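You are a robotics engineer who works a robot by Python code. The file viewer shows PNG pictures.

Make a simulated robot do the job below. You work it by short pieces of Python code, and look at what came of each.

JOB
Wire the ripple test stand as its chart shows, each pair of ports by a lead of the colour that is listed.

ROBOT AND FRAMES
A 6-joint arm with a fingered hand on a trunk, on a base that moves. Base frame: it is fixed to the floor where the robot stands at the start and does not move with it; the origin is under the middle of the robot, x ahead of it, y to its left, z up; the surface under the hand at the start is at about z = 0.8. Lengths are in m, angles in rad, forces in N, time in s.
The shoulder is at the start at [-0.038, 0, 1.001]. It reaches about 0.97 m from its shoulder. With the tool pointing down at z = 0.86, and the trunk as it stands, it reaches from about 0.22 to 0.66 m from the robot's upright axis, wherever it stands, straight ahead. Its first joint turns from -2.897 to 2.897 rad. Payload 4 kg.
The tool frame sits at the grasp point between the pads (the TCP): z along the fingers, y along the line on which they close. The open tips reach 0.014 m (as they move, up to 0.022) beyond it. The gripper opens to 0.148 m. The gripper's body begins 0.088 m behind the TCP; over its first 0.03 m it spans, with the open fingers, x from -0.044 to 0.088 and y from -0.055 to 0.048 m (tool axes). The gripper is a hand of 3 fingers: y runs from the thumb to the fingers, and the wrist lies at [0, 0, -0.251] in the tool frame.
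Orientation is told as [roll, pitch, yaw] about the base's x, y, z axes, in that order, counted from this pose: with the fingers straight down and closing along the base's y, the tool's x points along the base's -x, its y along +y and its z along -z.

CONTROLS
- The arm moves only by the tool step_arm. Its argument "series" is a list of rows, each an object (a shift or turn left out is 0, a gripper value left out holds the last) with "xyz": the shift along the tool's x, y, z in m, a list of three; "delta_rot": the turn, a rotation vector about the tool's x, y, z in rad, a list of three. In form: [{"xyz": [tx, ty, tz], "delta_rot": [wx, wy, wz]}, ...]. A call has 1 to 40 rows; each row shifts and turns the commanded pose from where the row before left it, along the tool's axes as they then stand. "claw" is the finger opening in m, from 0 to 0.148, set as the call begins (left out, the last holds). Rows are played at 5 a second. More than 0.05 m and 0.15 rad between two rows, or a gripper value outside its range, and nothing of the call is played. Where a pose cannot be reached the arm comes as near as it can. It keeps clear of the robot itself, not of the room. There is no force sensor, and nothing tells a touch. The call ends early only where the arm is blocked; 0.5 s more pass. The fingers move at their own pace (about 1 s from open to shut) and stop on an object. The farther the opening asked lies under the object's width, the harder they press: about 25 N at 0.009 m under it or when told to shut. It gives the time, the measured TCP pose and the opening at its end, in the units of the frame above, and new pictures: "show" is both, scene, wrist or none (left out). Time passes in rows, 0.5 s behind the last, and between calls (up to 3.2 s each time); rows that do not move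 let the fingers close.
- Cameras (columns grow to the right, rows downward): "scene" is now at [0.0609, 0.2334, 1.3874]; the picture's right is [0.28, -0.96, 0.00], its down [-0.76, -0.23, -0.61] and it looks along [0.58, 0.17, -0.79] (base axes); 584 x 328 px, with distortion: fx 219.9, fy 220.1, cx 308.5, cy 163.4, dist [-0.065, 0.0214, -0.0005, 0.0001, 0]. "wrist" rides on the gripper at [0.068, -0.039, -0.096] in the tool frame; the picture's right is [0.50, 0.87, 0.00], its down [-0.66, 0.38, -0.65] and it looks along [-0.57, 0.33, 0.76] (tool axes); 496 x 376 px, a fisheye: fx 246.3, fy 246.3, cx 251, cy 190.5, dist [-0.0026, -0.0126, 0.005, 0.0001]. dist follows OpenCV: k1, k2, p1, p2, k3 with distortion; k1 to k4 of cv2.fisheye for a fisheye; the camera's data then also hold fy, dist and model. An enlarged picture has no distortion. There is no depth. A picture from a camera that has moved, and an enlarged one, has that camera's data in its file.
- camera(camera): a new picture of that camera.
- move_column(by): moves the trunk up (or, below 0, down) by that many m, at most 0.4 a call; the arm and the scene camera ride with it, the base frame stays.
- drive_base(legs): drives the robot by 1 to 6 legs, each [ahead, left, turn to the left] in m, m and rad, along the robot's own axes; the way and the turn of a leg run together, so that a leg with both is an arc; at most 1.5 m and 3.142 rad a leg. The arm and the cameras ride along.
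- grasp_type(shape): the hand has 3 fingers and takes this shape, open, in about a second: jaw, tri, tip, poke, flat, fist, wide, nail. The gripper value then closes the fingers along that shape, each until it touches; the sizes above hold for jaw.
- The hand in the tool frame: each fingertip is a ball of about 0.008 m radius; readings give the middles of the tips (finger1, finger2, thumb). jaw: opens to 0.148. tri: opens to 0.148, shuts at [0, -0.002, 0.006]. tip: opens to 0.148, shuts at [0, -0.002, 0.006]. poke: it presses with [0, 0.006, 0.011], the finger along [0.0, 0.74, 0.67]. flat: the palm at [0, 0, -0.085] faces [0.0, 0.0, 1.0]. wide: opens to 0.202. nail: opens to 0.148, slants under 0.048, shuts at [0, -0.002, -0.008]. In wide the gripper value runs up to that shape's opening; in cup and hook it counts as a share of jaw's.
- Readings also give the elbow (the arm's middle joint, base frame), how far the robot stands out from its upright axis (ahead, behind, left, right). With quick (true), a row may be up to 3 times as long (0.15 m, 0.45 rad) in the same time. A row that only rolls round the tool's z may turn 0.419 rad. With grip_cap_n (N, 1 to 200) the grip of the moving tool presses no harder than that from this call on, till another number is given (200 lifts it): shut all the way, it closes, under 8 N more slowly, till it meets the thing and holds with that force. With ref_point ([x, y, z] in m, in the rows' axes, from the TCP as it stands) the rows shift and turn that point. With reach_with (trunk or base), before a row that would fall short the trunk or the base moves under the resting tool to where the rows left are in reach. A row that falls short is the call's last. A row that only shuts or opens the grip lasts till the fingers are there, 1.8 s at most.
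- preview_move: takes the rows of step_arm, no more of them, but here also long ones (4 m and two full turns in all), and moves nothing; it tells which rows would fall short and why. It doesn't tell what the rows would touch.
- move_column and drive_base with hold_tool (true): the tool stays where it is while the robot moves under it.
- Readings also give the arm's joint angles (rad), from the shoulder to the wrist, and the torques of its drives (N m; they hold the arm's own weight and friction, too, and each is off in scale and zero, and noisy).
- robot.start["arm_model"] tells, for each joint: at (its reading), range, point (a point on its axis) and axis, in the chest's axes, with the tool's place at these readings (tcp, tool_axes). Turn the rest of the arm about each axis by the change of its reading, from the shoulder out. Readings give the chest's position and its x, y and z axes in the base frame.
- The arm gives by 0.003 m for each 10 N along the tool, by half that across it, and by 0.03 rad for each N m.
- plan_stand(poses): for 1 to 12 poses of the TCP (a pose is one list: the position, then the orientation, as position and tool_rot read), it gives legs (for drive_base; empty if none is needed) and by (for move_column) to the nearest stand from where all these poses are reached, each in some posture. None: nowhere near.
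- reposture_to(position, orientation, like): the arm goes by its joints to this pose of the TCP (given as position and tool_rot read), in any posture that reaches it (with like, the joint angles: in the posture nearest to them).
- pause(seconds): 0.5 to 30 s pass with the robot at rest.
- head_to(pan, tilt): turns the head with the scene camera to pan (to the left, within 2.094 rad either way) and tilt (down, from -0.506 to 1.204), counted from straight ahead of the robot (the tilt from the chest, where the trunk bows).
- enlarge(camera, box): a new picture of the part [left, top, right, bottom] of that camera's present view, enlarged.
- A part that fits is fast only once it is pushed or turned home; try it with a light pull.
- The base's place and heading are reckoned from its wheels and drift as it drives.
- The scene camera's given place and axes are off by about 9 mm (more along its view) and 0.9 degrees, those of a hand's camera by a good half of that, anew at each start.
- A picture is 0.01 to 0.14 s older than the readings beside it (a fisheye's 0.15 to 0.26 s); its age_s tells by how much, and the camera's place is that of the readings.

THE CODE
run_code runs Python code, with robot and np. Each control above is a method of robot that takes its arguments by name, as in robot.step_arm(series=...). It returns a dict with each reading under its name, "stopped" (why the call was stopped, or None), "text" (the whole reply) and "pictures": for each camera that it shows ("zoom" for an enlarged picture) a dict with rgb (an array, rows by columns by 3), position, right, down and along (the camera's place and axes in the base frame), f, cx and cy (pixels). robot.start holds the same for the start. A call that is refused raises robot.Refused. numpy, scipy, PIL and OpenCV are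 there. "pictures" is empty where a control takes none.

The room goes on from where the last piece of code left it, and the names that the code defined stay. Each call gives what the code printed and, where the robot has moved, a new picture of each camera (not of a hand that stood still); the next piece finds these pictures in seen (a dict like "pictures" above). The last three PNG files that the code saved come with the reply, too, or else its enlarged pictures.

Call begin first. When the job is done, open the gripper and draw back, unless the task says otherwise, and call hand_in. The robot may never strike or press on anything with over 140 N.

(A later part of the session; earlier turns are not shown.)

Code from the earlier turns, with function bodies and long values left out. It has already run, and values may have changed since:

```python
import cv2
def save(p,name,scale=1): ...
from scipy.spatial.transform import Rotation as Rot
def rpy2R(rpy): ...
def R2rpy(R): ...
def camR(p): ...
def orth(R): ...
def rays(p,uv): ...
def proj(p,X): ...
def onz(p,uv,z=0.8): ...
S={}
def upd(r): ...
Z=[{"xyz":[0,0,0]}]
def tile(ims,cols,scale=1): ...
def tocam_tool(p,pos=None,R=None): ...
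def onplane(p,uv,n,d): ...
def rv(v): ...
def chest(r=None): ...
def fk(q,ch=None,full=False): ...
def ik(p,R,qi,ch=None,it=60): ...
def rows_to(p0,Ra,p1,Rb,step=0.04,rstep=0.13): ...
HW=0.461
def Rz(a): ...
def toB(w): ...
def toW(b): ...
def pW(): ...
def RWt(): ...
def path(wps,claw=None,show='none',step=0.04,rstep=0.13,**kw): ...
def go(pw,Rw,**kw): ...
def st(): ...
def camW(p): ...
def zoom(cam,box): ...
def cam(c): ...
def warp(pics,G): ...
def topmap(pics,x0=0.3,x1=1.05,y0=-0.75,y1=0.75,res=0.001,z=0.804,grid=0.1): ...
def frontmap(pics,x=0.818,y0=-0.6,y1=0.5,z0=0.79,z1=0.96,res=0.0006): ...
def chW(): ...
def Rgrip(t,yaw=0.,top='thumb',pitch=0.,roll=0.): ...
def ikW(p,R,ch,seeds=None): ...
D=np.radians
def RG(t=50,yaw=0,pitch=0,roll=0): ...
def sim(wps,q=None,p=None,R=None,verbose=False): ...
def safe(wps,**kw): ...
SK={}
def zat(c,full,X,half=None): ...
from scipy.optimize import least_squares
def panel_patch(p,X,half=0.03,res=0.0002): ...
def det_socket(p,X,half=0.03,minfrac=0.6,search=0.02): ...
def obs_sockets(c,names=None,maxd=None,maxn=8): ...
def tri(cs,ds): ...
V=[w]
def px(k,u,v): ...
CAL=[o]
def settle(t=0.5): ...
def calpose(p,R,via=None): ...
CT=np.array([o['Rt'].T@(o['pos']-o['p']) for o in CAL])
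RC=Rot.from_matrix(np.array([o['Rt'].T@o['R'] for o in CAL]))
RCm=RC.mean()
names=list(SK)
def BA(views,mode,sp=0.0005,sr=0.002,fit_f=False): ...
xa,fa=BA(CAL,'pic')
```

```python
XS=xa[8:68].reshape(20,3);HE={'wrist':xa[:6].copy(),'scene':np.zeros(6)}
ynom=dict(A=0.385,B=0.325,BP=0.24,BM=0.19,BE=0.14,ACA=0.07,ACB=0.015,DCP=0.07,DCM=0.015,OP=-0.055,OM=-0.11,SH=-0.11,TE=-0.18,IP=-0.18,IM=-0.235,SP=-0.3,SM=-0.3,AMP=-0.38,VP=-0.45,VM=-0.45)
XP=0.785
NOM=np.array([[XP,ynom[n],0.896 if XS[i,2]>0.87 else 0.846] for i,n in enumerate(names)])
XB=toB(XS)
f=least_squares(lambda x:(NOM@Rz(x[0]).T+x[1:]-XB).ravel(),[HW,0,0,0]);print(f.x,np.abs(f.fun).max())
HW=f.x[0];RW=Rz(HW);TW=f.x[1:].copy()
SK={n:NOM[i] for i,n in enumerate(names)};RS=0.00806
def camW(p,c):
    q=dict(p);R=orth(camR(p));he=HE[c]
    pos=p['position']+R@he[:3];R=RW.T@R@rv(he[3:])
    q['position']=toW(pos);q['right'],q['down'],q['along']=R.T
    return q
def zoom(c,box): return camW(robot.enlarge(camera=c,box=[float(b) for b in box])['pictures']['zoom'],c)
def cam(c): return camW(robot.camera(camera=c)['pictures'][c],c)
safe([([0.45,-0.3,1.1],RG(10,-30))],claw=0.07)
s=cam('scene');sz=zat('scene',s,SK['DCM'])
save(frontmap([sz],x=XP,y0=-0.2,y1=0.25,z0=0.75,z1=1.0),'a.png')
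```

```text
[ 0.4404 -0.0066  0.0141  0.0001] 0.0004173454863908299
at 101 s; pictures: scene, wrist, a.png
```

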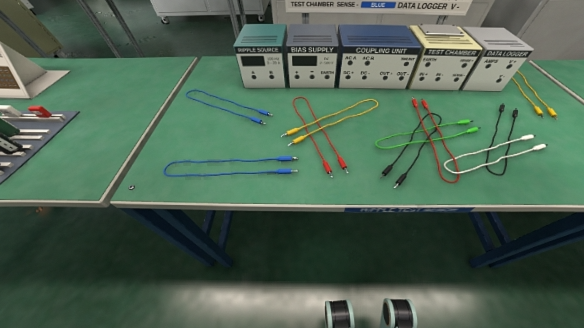

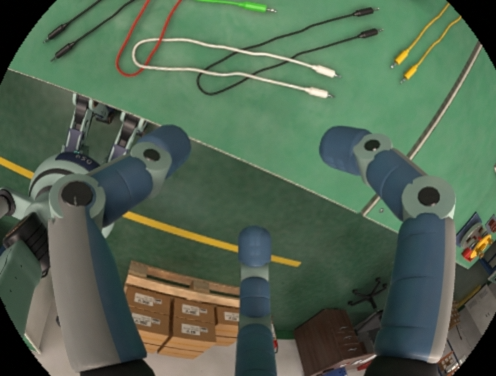

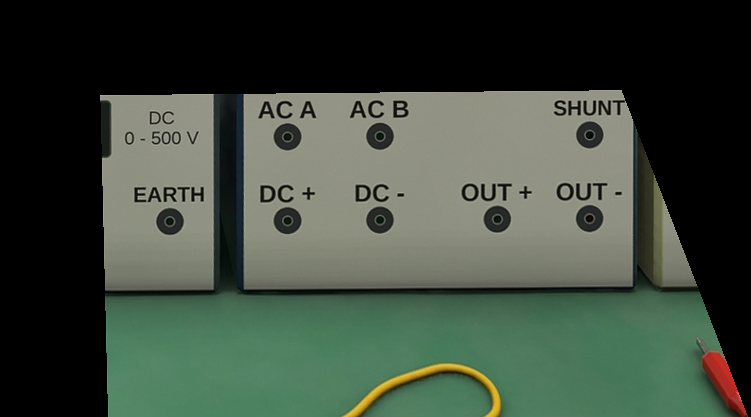

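```python
HE['scene']=np.array([0,0,0,-0.024,0.006,0])
SC=[]
for pan,tilt in ((0,0.9),(-0.3,0.5),(-0.8,0.75),(0.4,0.3),(-0.3,0.1)):
    upd(robot.head_to(pan=pan,tilt=tilt));settle()
    o=obs_sockets('scene',names=['A','BP','BE','ACA','DCM','SH','IP','SP','VM','VP'],maxn=10);SC.append(o);print(list(o['obs']))
    o['he']=HE['scene'].copy()
def res(x):
    out=[]
    for i,o in enumerate(SC):
        d=x[6+6*i:12+6*i]
        R=o['R']@rv(o['he'][3:]).T;c=o['pos']-R@o['he'][:3]
        c=c+R@x[:3]+d[:3];R=rv(d[3:])@R@rv(x[3:6])
        for n,v in o['obs'].items():
            y=R.T@(SK[n]-c);out+=list((y/np.linalg.norm(y)-v['d'])/0.0003)
        out+=list(d[:3]/0.0005)+list(d[3:]/0.001)
    return np.array(out)
f=least_squares(res,np.r_[HE['scene'],np.zeros(6*len(SC))],x_scale=0.001,loss='soft_l1');print(f.x[:6],np.sqrt((f.fun**2).mean()),f.x[6:].reshape(-1,6))
print(np.sqrt(np.diag(np.linalg.inv(f.jac.T@f.jac)))[:6])
HE['scene']=f.x[:6].copy()
upd(robot.head_to(pan=-0.2,tilt=0.7))
def survey(x0=0.3,x1=0.85,y0=-0.7,y1=0.7,name='a.png',res=0.001,sz=120):
    s=cam('scene');G=np.array([[x,y,0.805] for x in np.linspace(x0,min(x1,0.95),12) for y in np.linspace(y0,y1,30)]);uv=proj(s,G)
    uv=uv[(uv[:,0]>0)&(uv[:,0]<584)&(uv[:,1]>0)&(uv[:,1]<328)&((G-s['position'])@s['along']>0.3*np.linalg.norm(G-s['position'],axis=1))]
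    pics=[];hz=sz*328/584
    l0,t0=uv.min(0)
    cells=set((int((u-l0)//(sz*0.9)),int((v-t0)//(hz*0.88))) for u,v in uv)
    for i,j in cells:
        l=np.clip(l0+i*sz*0.9-sz*0.05,0,584-sz);t=np.clip(t0+j*hz*0.88-hz*0.06,0,328-hz)
        pics.append(zoom('scene',[l,t,l+sz,t+hz]))
    im=topmap(pics,x0,x1,y0,y1,res,z=0.807);save(im,name);S['pics']=pics
    return im
im=survey()
```

```text
['ACA', 'BP', 'BE', 'DCM', 'A', 'SH', 'IP', 'SP', 'VP', 'VM']
['ACA', 'BE', 'BP', 'DCM', 'SH', 'IP', 'SP', 'VP', 'VM']
['ACA', 'BE', 'BP', 'DCM', 'SH', 'IP', 'SP', 'VP', 'VM']
['ACA', 'BP', 'BE', 'A']
[]
[ 0.0037  0.003   0.0231 -0.0088  0.004   0.0084] 0.2483807106377671 [[-0.0003 -0.      0.0001 -0.      0.0001 -0.    ]
 [ 0.0001 -0.0001 -0.0001 -0.0001  0.      0.    ]
 [ 0.0002 -0.0001 -0.     -0.     -0.0003 -0.0001]
 [-0.0001 -0.      0.     -0.0001  0.0001  0.0001]
 [ 0.      0.      0.      0.      0.      0.    ]]
[0.0006 0.0009 0.0004 0.0012 0.0008 0.0006]
at 112 s; pictures: scene, wrist, a.png
```

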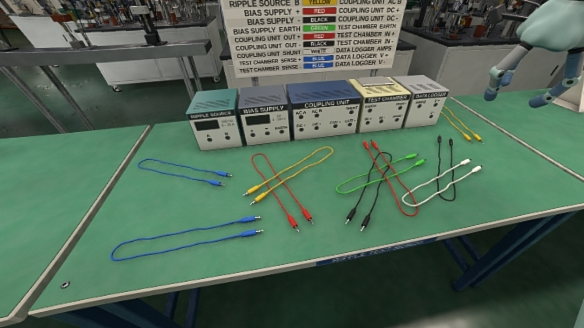

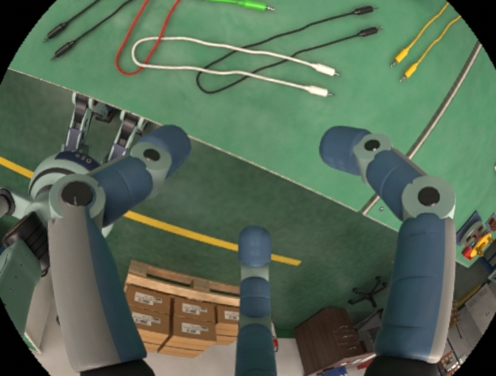

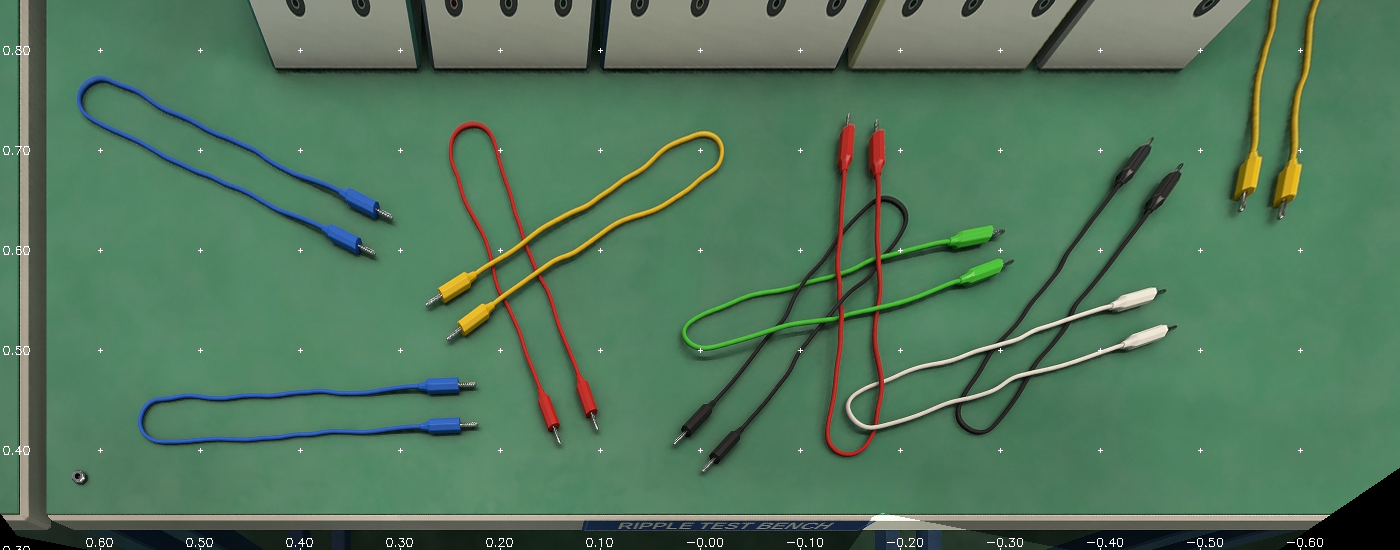

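```python
PV=[]
X=np.array([0.705,-0.147,0.807])
for p,R in (([0.66,-0.15,0.88],RG(45,0)),([0.68,-0.16,0.88],RG(10,0)),([0.68,-0.13,0.88],RG(10,0)@Rz(1.3))):
    safe([(np.array(p)+[-0.02,0,0.04],R),(p,R)],claw=0.09);settle();w=cam('wrist');PV.append(zat('wrist',w,X,55))
save(tile(PV,3),'a.png',1.3)
im=topmap(S['pics'],0.38,0.7,-0.4,0.3,0.0004,z=0.807,grid=0);save(im,'b.png')
```

```text
at 121 s; pictures: scene, wrist, a.png, b.png
```

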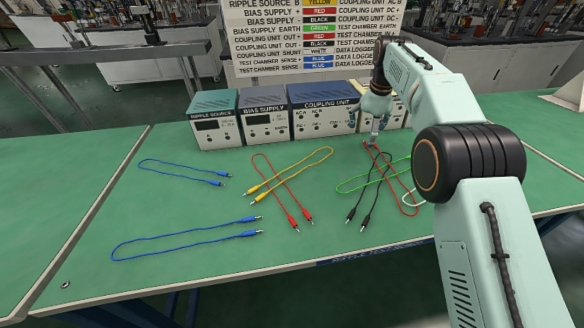

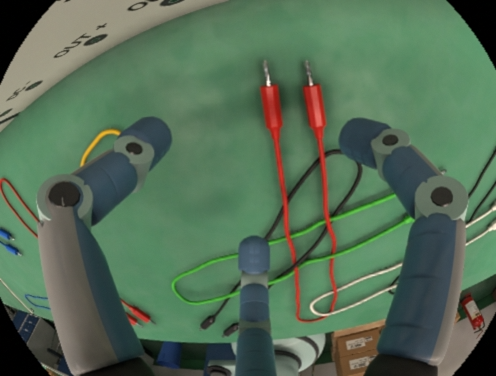

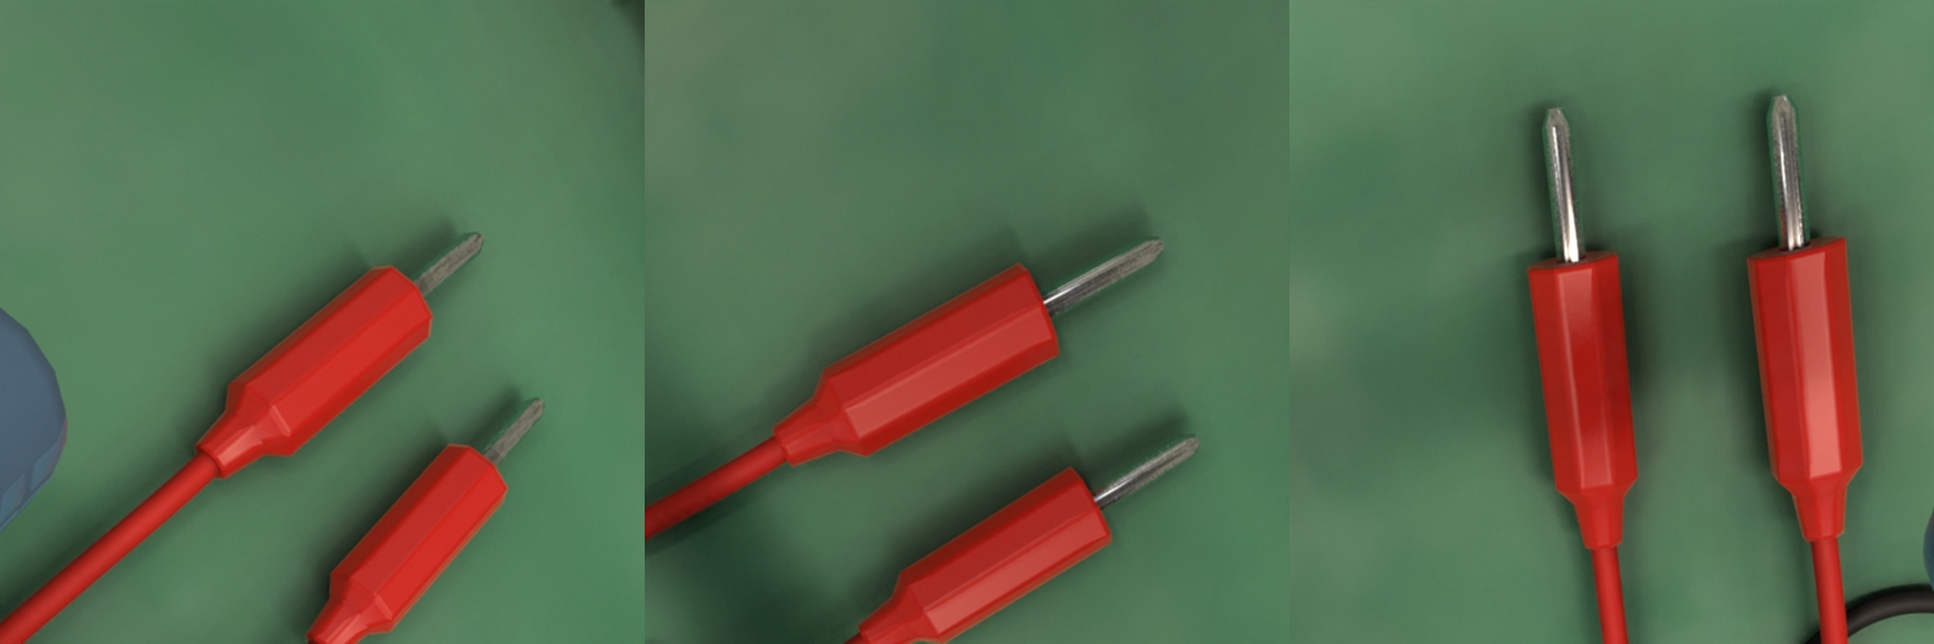

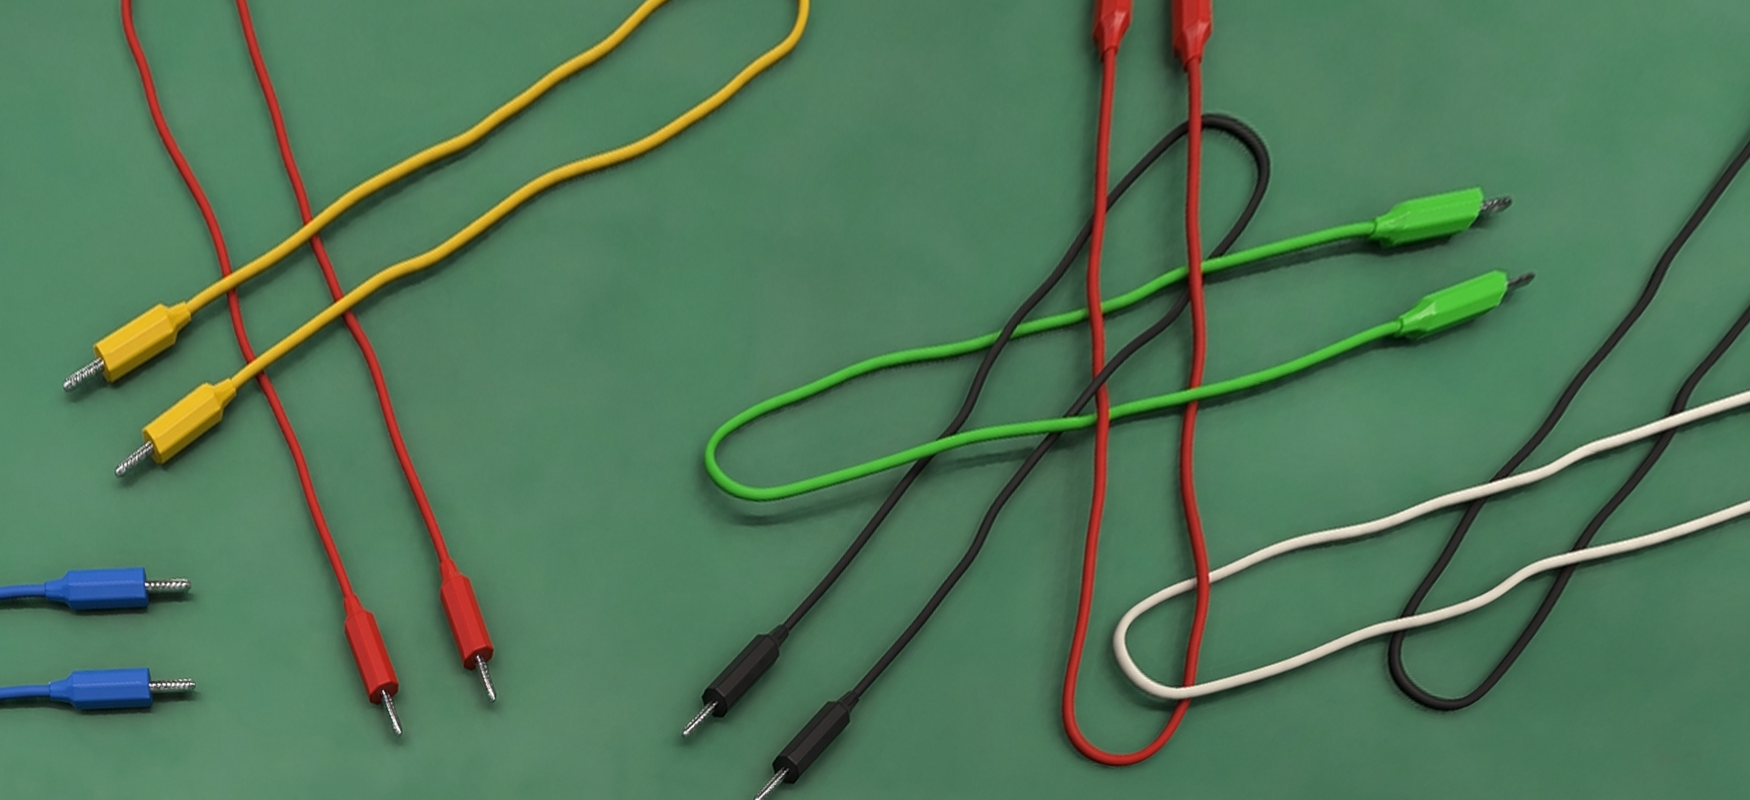

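```python
from scipy.spatial import ConvexHull
DIM=dict(r=0.0068,L=0.031,c=0.003,r2=0.0038,Lr=0.041,r3=0.0028,pin=0.018)
def ring(s,r,n=8,ph=np.pi/8): 
    a=ph+np.arange(n)*2*np.pi/n; return np.c_[np.full(n,s),r*np.cos(a),r*np.sin(a)]
def parts(d=None):
    d=d or DIM
    return [np.r_[ring(0,d['r']),ring(-d['L'],d['r']),ring(-d['L']-d['c'],d['r2'])],
            np.r_[ring(-d['L']-d['c'],d['r2']),ring(-d['Lr'],d['r3'])],
            np.r_[ring(0,0.002,16),ring(d['pin']-0.0025,0.002,16),ring(d['pin'],0.0008,16)]]
def sil(p,o,R,spacing=5,caps=None):
    PT=parts();UV=[proj(p,P@R.T+o) for P in PT];H=[ConvexHull(u) for u in UV];out=[]
    h,w=p['rgb'].shape[:2]
    for k in range(3):
        vs=H[k].vertices
        for a,b in zip(vs,np.roll(vs,-1)):
            e=UV[k][b]-UV[k][a];L=np.linalg.norm(e)
            if L<3: continue
            nrm=np.array([e[1],-e[0]])/L;m=max(1,int(L/spacing))
            for t in (np.arange(m)+0.5)/m:
                u=UV[k][a]+t*e
                if not(6<u[0]<w-7 and 6<u[1]<h-7): continue
                if any((H[j].equations[:,:2]@u+H[j].equations[:,2]).max()<2.5 for j in range(3) if j!=k): continue
                X=R@(PT[k][a]*(1-t)+PT[k][b]*t)+o
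                if caps is not None and occl(p['position'],X,caps): continue
                out.append((k,a,b,t,u,nrm))
    return out
def occl(c,X,caps):
    d=X-c;L=np.linalg.norm(d);d=d/L;C,rad=caps
    t=(C-c)@d;dist=np.linalg.norm(C-c-t[:,None]*d,axis=1)
    return bool(((dist<rad)&(t<L+0.002)).any())
def edges(p,sp,rng):
    if 'g' not in p: p['g']=cv2.GaussianBlur(cv2.cvtColor(p['rgb'],cv2.COLOR_RGB2LAB).astype(np.float32)*np.array([0.7,1.3,1.3],np.float32),(0,0),0.8)
    U=np.array([s[4] for s in sp]);N=np.array([s[5] for s in sp]);ts=np.arange(-rng-1,rng+1.01,0.5)
    P=(U[:,None]+ts[None,:,None]*N[:,None]).astype(np.float32)
    v=cv2.remap(p['g'],P[...,0],P[...,1],cv2.INTER_LINEAR,borderMode=cv2.BORDER_REPLICATE)
    g=np.linalg.norm(v[:,2:]-v[:,:-2],axis=2);ts=ts[1:-1]
    k=(g*np.exp(-0.5*(ts/(rng*0.9))**2)).argmax(1);k=np.clip(k,1,len(ts)-2);i=np.arange(len(k))
    a,b,c=g[i,k-1],g[i,k],g[i,k+1];den=a-2*b+c
    off=np.clip(np.where(den<-1e-6,0.5*(a-c)/np.minimum(den,-1e-6),0),-1,1)
    return U+(ts[k]+0.5*off)[:,None]*N,N,np.clip((b-2)/6,0,1)
def fitplug(pics,o,R,rngs=(14,10,7,5,3,3,2),dims=(),prior=None,caps=None,pinw=0.5):
    o=np.array(o,float);R=R.copy()
    for rng in rngs:
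        data=[]
        for p in pics:
            sc=min(1,max(0.35,p['f']/np.linalg.norm(o-p['position'])/7000))
            sp=sil(p,o,R,5*max(sc,0.6),caps)
            if len(sp)<5: continue
            E,N,wt=edges(p,sp,max(1.5,round(2*rng*sc)/2));K=np.array([s[0] for s in sp]);wt=wt*np.where(K==2,pinw,1)
            off=np.cumsum([0]+[len(x) for x in parts()])
            data.append((p,np.array([off[s[0]]+s[1] for s in sp]),np.array([off[s[0]]+s[2] for s in sp]),np.array([s[3] for s in sp]),E,N,wt))
        def res(x):
            d=dict(DIM)
            for i,k in enumerate(dims): d[k]=DIM[k]+x[6+i]
            Rn=R@rv(x[3:6]);on=o+x[:3];Vt=np.concatenate(parts(d))@Rn.T+on;out=[]
            for p,a,b,t,E,N,wt in data:
                uv=proj(p,Vt);u=uv[a]*(1-t[:,None])+uv[b]*t[:,None];out.append(((u-E)*N).sum(1)*wt)
            out.append(np.r_[x[:3]/0.01,x[3:6]/0.3,x[6:]/0.003])
            if prior: out.append(prior(on,Rn))
            return np.concatenate(out)
        npx=sum(len(d[1]) for d in data);fs=max(0.6,rng/4)
        def rres(x):
            r=res(x);r[:npx]=np.sign(r[:npx])*fs*np.sqrt(np.log1p((r[:npx]/fs)**2));return r
        f=least_squares(rres,np.zeros(6+len(dims)),x_scale=np.r_[[0.001]*3,[0.03]*3,[0.001]*len(dims)],max_nfev=15)
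        rr=res(f.x)[:npx]
        o=o+f.x[:3];R=R@rv(f.x[3:6])
        for i,k in enumerate(dims): DIM[k]+=f.x[6+i]
    W_=np.concatenate([d[6] for d in data]);good=(np.abs(rr)<1.0*np.maximum(W_,1e-3))&(W_>0.25)
    return o,R,dict(n=npx,good=round(good.mean(),2),rms=round(float(np.sqrt((rr[good]**2).mean())),2))
def overlay(p,o,R,scale=1.5,caps=None,pts=(),crop=None):
    im=cv2.resize(p['rgb'],None,fx=scale,fy=scale,interpolation=cv2.INTER_CUBIC)
    for s in sil(p,o,R,4,caps): cv2.circle(im,tuple(np.round((s[4]+0.5)*scale-0.5).astype(int).tolist()),1,(255,0,255),-1)
    for X in pts: cv2.drawMarker(im,tuple(np.round((proj(p,X)[0]+0.5)*scale-0.5).astype(int).tolist()),(0,255,255),0,9,1)
    return im
def pp(k,u,v): return ((u+.5)/1.3-.5-496*k,(v+.5)/1.3-.5)
tip,e=tri([p['position'] for p in PV],[rays(PV[k],pp(k,*uv))[0] for k,uv in enumerate([(481,234),(1163,242),(1553,108)])]);print(tip,e)
rear,e=tri([p['position'] for p in PV],[rays(PV[k],pp(k,*uv))[0] for k,uv in enumerate([(208,461),(783,446),(1604,546)])]);print(rear,e,np.linalg.norm(tip-rear))
a=(tip-rear)/np.linalg.norm(tip-rear);R=Rz(np.arctan2(a[1],a[0]));o=tip-0.018*a
o,R,inf=fitplug(PV,o,R,dims=('r','L','c','r2','Lr','r3','pin'));print(o,Rot.from_matrix(R).as_euler('xyz',degrees=True),inf,DIM)
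save(tile([overlay(p,o,R,1.3) for p in PV],3),'a.png')
```

```text
[ 0.7364 -0.1482  0.8077] [np.float64(0.0006021451200790683), np.float64(0.0005792051705197838), np.float64(0.0006942608378939473)]
[ 0.6784 -0.1434  0.8077] [np.float64(0.0004161091281498372), np.float64(0.0002902237915614492), np.float64(0.00030526335920963123)] 0.0581504276363451
[ 0.7177 -0.1466  0.8077] [-2.9141  0.253  -4.7885] {'n': 531, 'good': np.float64(0.54), 'rms': 0.29} {'r': np.float64(0.006485520824530929), 'L': np.float64(0.030131223775442237), 'c': np.float64(0.0010502128548361407), 'r2': np.float64(0.0042072631430970725), 'Lr': np.float64(0.03912841112212685), 'r3': np.float64(0.0029386988916466393), 'pin': np.float64(0.01584461741317029)}
at 121 s; pictures: a.png
```

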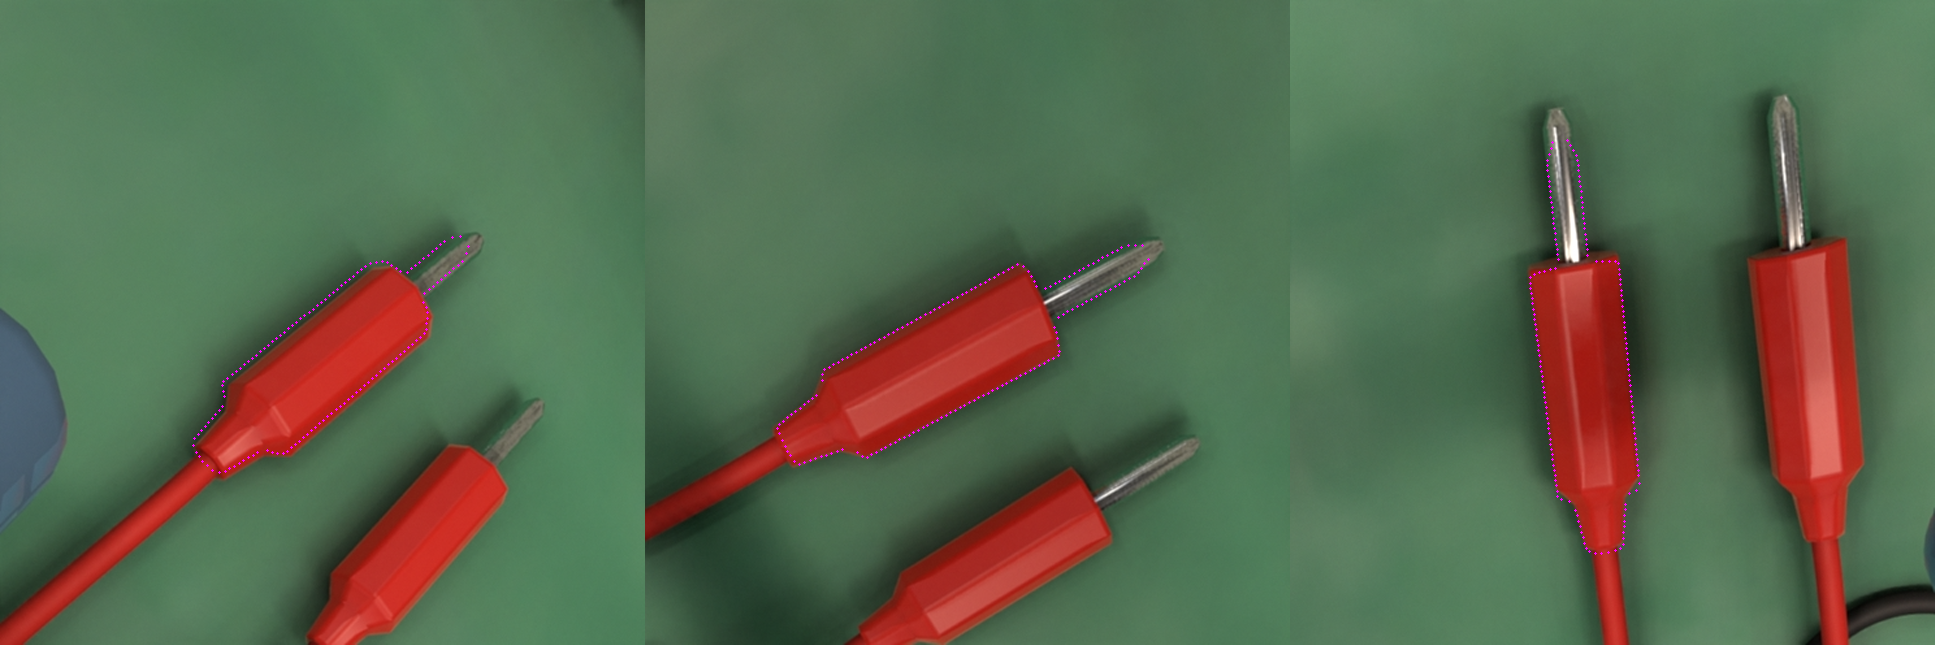

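```python
DIM.update(r=0.0065,L=0.030,c=0.0022,r2=0.0039,Lr=0.040,r3=0.0027,pin=0.018)
ZT=0.8013;ZP=ZT+0.006
CTm=CT.mean(0);RCn=RCm.as_matrix()
CTc=CTm+RCn@HE['wrist'][:3];RCc=RCn@rv(HE['wrist'][3:])
print(CTc)
def tcp_from(p):
    Rt=orth(camR(p))@RCc.T; return p['position']-Rt@CTc,Rt
E1=np.array([0.866,0.5,0])
def pinch_off(rho=0.0162): return -0.5*rho*E1+np.array([0,0,0.006])
def gpose(o,yaw,t=47,s=-0.024,h=0.008,rho=0.0162):
    R=RG(t,yaw);P=np.array(o,float)+s*np.array([np.cos(D(yaw)),np.sin(D(yaw)),0]);P[2]=ZT+h
    return P-R@pinch_off(rho),R
def tips(): return np.array(S['r']['fingertips'])
def rhos(): return np.linalg.norm(tips()[:,:2],axis=1)
o1=o.copy();y1=-4.8
p,R=gpose(o1,y1,h=0.035)
safe([([0.64,-0.14,0.93],RG(25)),(p+[-0.01,0,0.03],R),(p,R)],claw=0.026)
for i in range(3):
    settle();w=cam('wrist');pc,Rc=tcp_from(w);print(pW()-p,pc-p,Rot.from_matrix(RWt()@R.T).as_rotvec(),Rot.from_matrix(Rc@R.T).as_rotvec(),S['q'])
    go(p,R)
settle();w=cam('wrist');pc,Rc=tcp_from(w)
z=zat('wrist',w,pc+Rc@[0,0,0.008],75)
im=cv2.resize(z['rgb'],None,fx=2,fy=2)
for T in tips():
    X=pc+Rc@T;d=X-z['position'];d/=np.linalg.norm(d);u=np.cross(d,[0,0,1]);u/=np.linalg.norm(u);v=np.cross(d,u)
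    for a in np.arange(0,6.28,0.15): cv2.circle(im,tuple((proj(z,X+0.008*(u*np.cos(a)+v*np.sin(a)))[0]*2).astype(int).tolist()),1,(255,255,0),-1)
save(im,'a.png');print(rhos())
```

```text
[ 0.0654 -0.0407 -0.089 ]
[ 0.0002 -0.0011 -0.0003] [-0.0002  0.0003  0.0012] [0.0027 0.0018 0.0001] [ 0.0004  0.0013 -0.0018] [0.255 0.318 0.    1.585 0.681 0.234 0.328]
[0.0006 0.0006 0.0002] [-0.001   0.0003  0.0015] [0.0027 0.0018 0.0001] [ 0.0024  0.0014 -0.0023] [0.253 0.318 0.    1.585 0.675 0.234 0.333]
[ 0.0003 -0.0003  0.0014] [-0.0006 -0.0004  0.0015] [-0.0001 -0.0076 -0.0022] [-0.0005 -0.0068 -0.0027] [0.255 0.316 0.    1.593 0.723 0.223 0.286]
[0.0211 0.0203 0.0211]
at 128 s; pictures: scene, wrist, a.png
```

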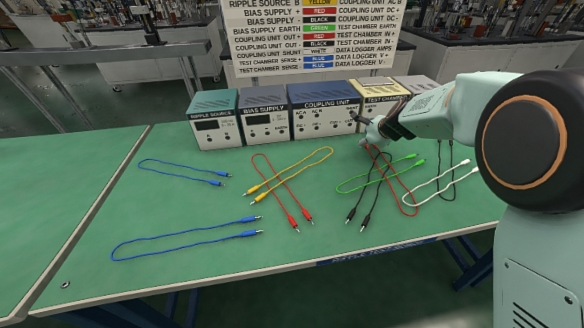

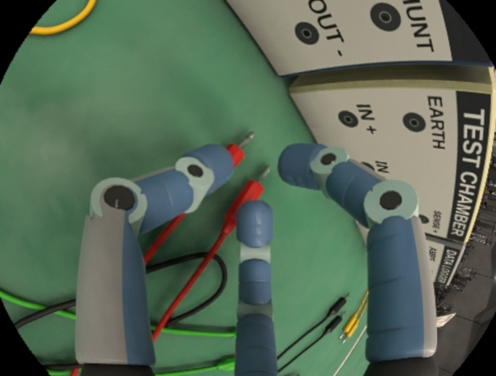

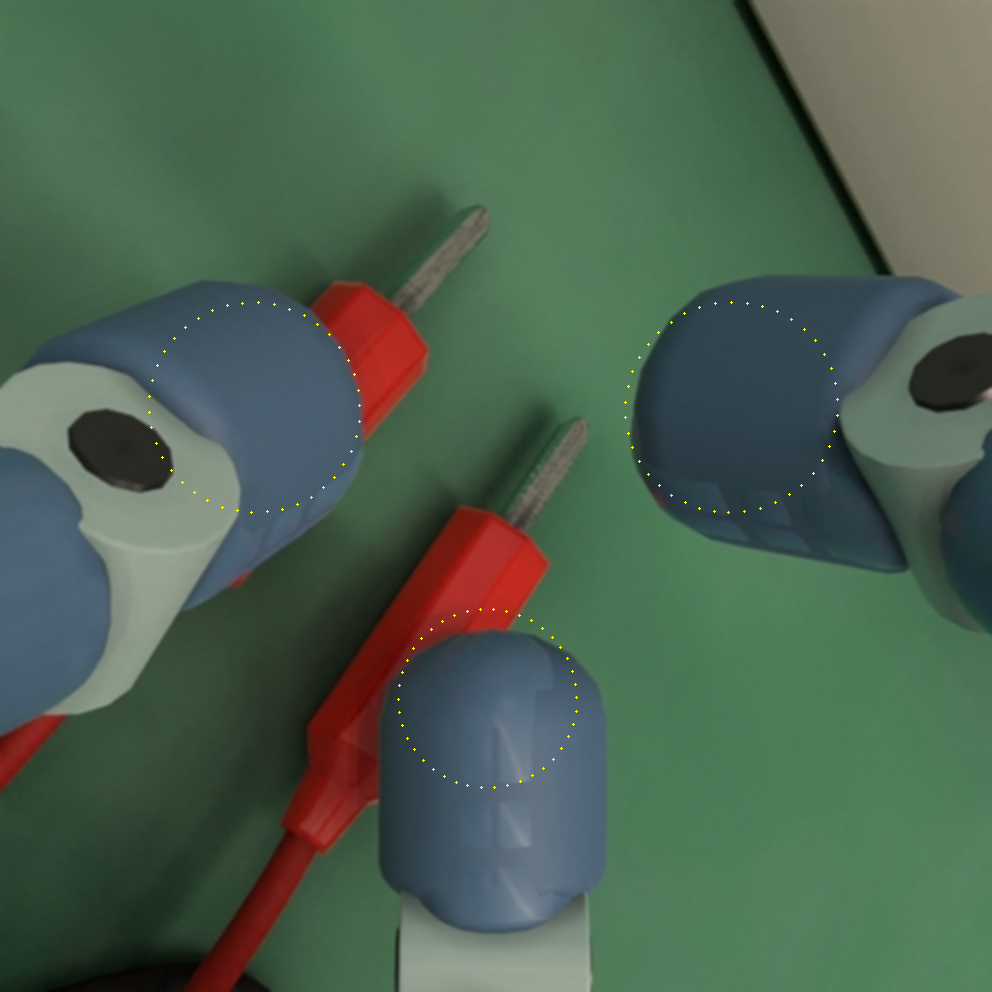

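```python
def rel(dp=(0,0,0),dr=(0,0,0),about=None,n=None,claw=None,step=0.01,hold=0,**kw):
    # relative move in W axes; rotation about point 'about' (W), default the TCP
    R=RWt();p=pW();Rd=rv(np.array(dr,float));ab=p if about is None else np.array(about)
    p1=ab+Rd@(p-ab)+np.array(dp,float)
    rows=rows_to(p,R,p1,Rd@R,step,0.08)+Z*hold
    a=dict(series=rows,**kw)
    if claw is not None:a['claw']=claw
    return upd(robot.step_arm(**a))
def grip(o,n=2,**kw): return upd(robot.step_arm(series=Z*n,claw=o,**kw))
def look(name='a.png',half=70,off=(0,0,0.015),extra=()):
    w=cam('wrist');pc,Rc=tcp_from(w);z=zat('wrist',w,pc+Rc@np.array(off),half)
    s=cam('scene');zs=zat('scene',s,pc)
    save(tile([z['rgb'],cv2.resize(zs['rgb'],None,fx=1.5,fy=1.5,interpolation=cv2.INTER_CUBIC)],2)[:, :],name,1) if False else None
    im=np.concatenate([cv2.resize(z['rgb'],(740,740),interpolation=cv2.INTER_CUBIC),cv2.resize(zs['rgb'],(int(584*740/327),740),interpolation=cv2.INTER_CUBIC)[:,200:-200]],1)
    save(im,name);return z,zs
def tipsW():
    return pW()+tips()@RWt().T
p,R=gpose(o1,y1,h=0.011)
go(p,R,step=0.006);settle();st();print(tipsW()-[0,0,ZT],rhos(),S['r']['joint torques'])
z,zs=look('a.png')
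```

```text
W [ 0.694  -0.1451  0.8237] q [0.253 0.347 0.    1.607 0.836 0.194 0.169] o 0.0266 err [0.0017 0.0035]
[[ 0.713  -0.1463  0.0335]
 [ 0.6899 -0.1624  0.0104]
 [ 0.6932 -0.1267  0.0102]] [0.0211 0.0206 0.0211] [0.81, -17.15, -0.38, -6.49, -0.01, -0.71, 0.06]
at 130 s; pictures: scene, wrist, a.png
```

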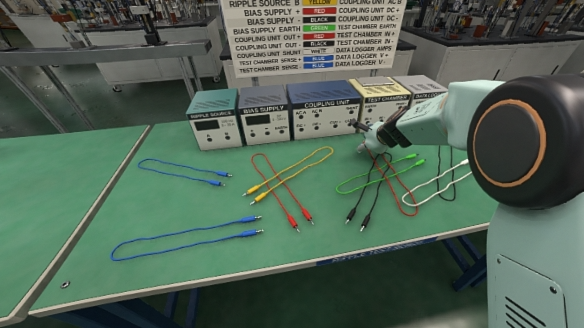

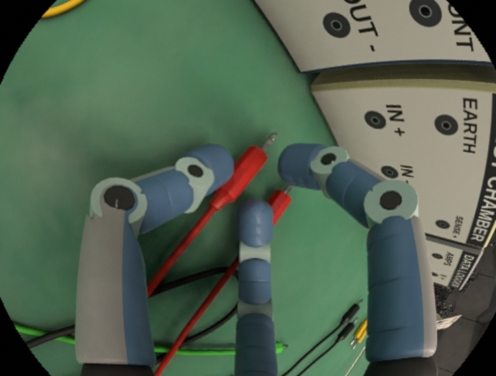

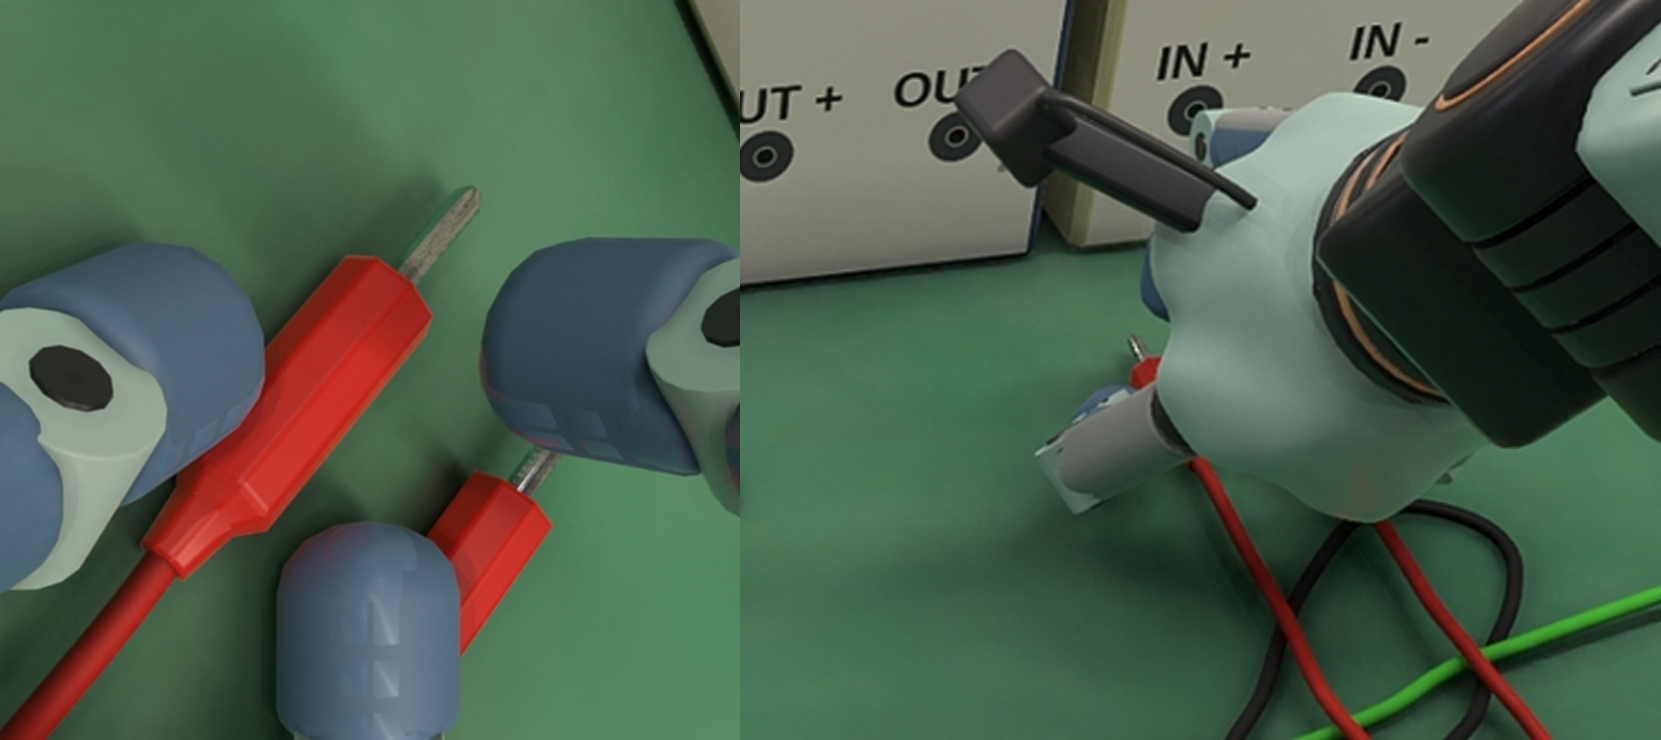

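```python
def fingercaps(pc,Rc,T=None):
    T=tips() if T is None else T;C=[];rad=[]
    for t in T:
        e=np.array([t[0],t[1],0]);rho=np.linalg.norm(e);e/=rho
        pts=[t+e*0.001-[0,0,0.001],e*(rho+0.016)+[0,0,-0.014],e*(0.045+(rho-0.016)*0.3)+[0,0,-0.042],e*0.04+[0,0,-0.09]]
        for a,b in zip(pts[:-1],pts[1:]):
            for s in np.linspace(0,1,10): C.append(pc+Rc@(a*(1-s)+b*s));rad.append(0.0112)
    return np.array(C),np.array(rad)
def eul(R): return Rot.from_matrix(R).as_euler('xyz',degrees=True)
def relplug(z,o,R):
    pc,Rc=tcp_from(z);T=pc+tips()@Rc.T
    return (T-o)@R
pc,Rc=tcp_from(z);caps=fingercaps(pc,Rc)
o,R,inf=fitplug([z],o1,Rz(D(y1)),caps=caps);print(o,eul(R),inf);print(relplug(z,o,R))
grip(0.019);print(rhos())
for i in range(3):
    rel([0,0,-0.001]);w=cam('wrist');print(tcp_from(w)[0],pW(),(tipsW()-[0,0,ZT])[:,2],rhos(),tips()[:,2],S['r']['joint torques'])
z,zs=look('b.png');pc,Rc=tcp_from(z);caps=fingercaps(pc,Rc)
o,R,inf=fitplug([z],o,R,caps=caps);print(o,eul(R),inf);print(relplug(z,o,R));save(overlay(z,o,R,1.5,caps),'a.png')
```

```text
[ 0.716  -0.1456  0.808 ] [ 2.6201  0.53   -4.963 ] {'n': 135, 'good': np.float64(0.75), 'rms': 0.36}
[[-0.0032  0.      0.027 ]
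 [-0.0247 -0.0191  0.0045]
 [-0.0245  0.0168  0.0027]]
[0.0175 0.0181 0.0171]
[ 0.6957 -0.1457  0.8229] [ 0.6941 -0.1469  0.822 ] [0.0293 0.0103 0.0102] [0.0175 0.0171 0.0171] [0.0061 0.0064 0.0059] [0.82, -17.55, 0.08, -6.32, -0.04, -0.86, 0.1]
[ 0.6947 -0.1453  0.8221] [ 0.6965 -0.1464  0.8213] [0.0286 0.0094 0.0095] [0.0175 0.017  0.0171] [0.0061 0.0063 0.0059] [0.81, -17.75, 0.11, -7.03, 0.14, -0.75, 0.04]
[ 0.6949 -0.1472  0.8213] [ 0.6955 -0.1454  0.8217] [0.029  0.0103 0.01  ] [0.0175 0.0171 0.0171] [0.0061 0.0061 0.0059] [0.5, -17.39, -0.24, -6.65, 0.13, -0.86, -0.02]
[ 0.7151 -0.1465  0.8084] [ 5.2668  4.9865 -7.0452] {'n': 119, 'good': np.float64(0.68), 'rms': 0.35}
[[-0.0054 -0.0018  0.0213]
 [-0.0206 -0.0182  0.0027]
 [-0.0224  0.0114 -0.0006]]
at 134 s; pictures: scene, wrist, b.png, a.png
```

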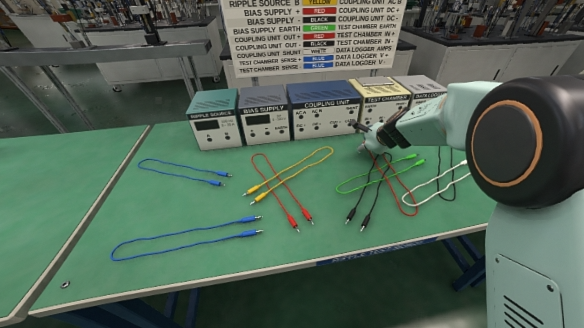

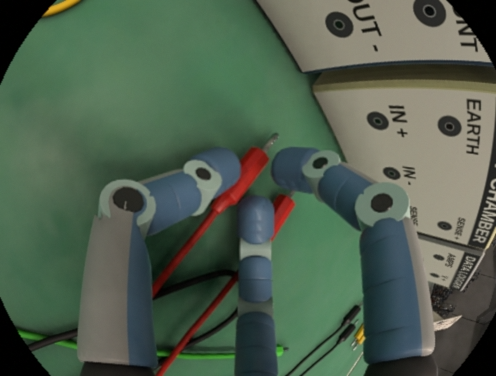

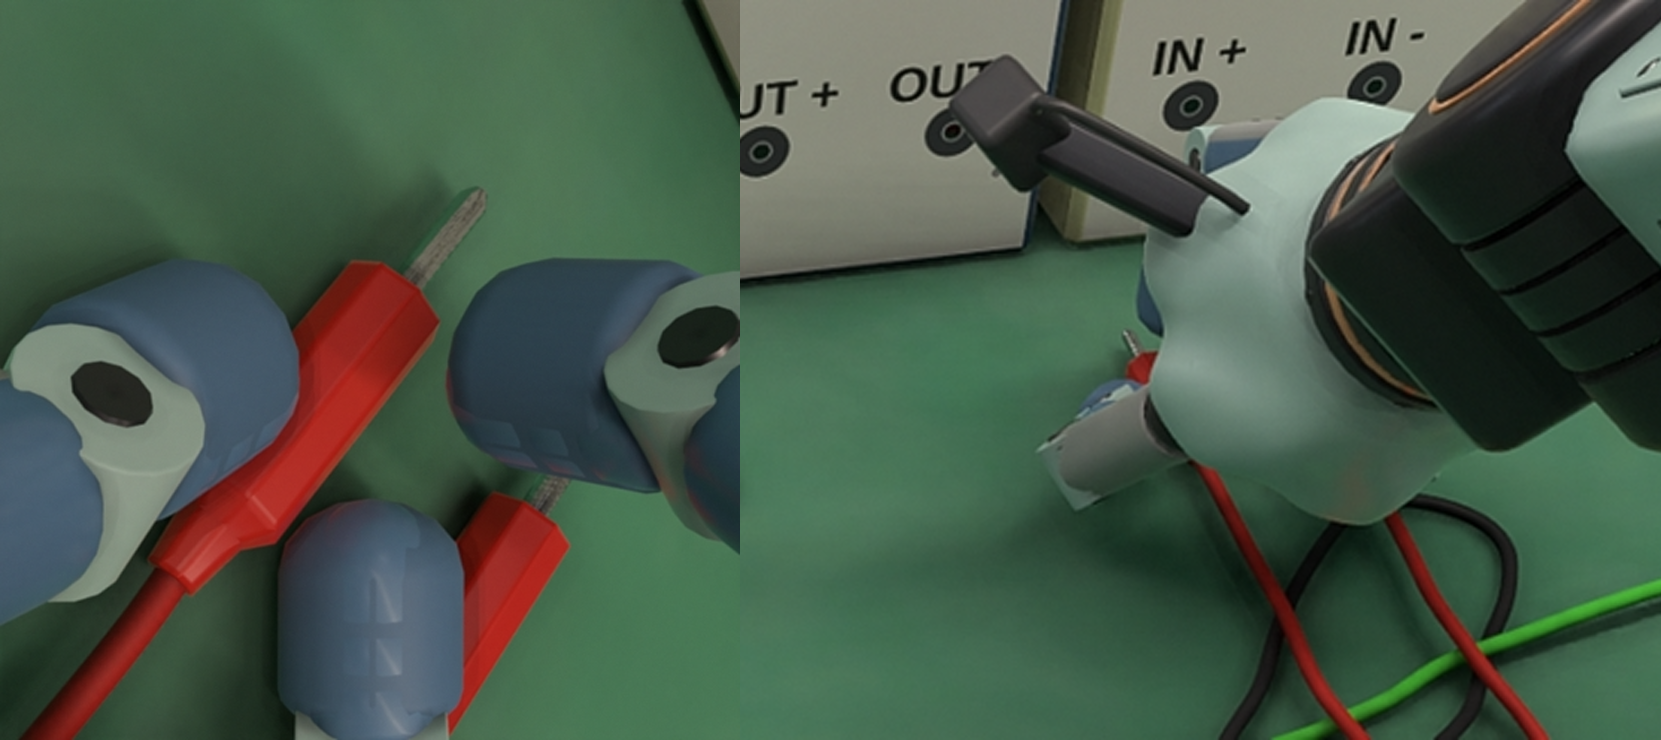

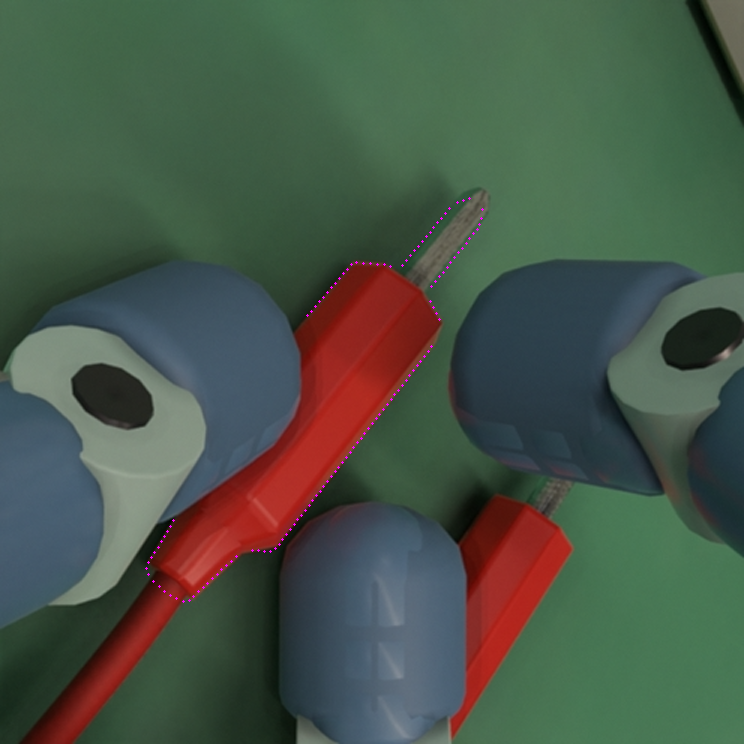

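```python
for i in range(2):
    rel([0,0,-0.001]);w=cam('wrist');print(tcp_from(w)[0],pW(),(tipsW()-[0,0,ZT])[:,2],rhos(),tips()[:,2],S['r']['joint torques'])
for o_ in (0.014,0.006):
    grip(o_,3);print(o_,S['o'],rhos(),tips(),(tipsW()-[0,0,ZT])[:,2])
z,zs=look('a.png')
rel([0,0,0.015],step=0.005);settle();print(S['o'],rhos(),tips())
z,zs=look('b.png')
```

```text
[ 0.6955 -0.1448  0.8204] [ 0.696  -0.146   0.8199] [0.0272 0.0086 0.0082] [0.0175 0.0171 0.0171] [0.0061 0.0061 0.0059] [0.85, -17.21, -0.04, -6.25, 0.15, -0.7, -0.01]
[ 0.6955 -0.1447  0.8202] [ 0.6959 -0.146   0.8197] [0.027  0.0084 0.008 ] [0.0175 0.0171 0.0171] [0.0061 0.0061 0.0059] [0.99, -16.27, -0.4, -5.65, -0.11, -0.76, 0.08]
0.014 0.0131 [0.0093 0.0119 0.0135] [[ 0.0079  0.005   0.0033]
 [-0.0095  0.0072  0.005 ]
 [ 0.0002 -0.0135  0.0051]] [0.0227 0.0113 0.0098]
0.006 0.0125 [0.0023 0.0113 0.0102] [[ 0.0022  0.0007 -0.0004]
 [-0.0089  0.007   0.0036]
 [ 0.0004 -0.0102  0.0036]] [0.0195 0.012  0.0117]
0.0106 [0.0012 0.0107 0.0109] [[ 0.0012 -0.0001 -0.0005]
 [-0.0091  0.0057  0.0042]
 [-0.0003 -0.0109  0.0051]]
at 139 s; pictures: scene, wrist, a.png, b.png
```

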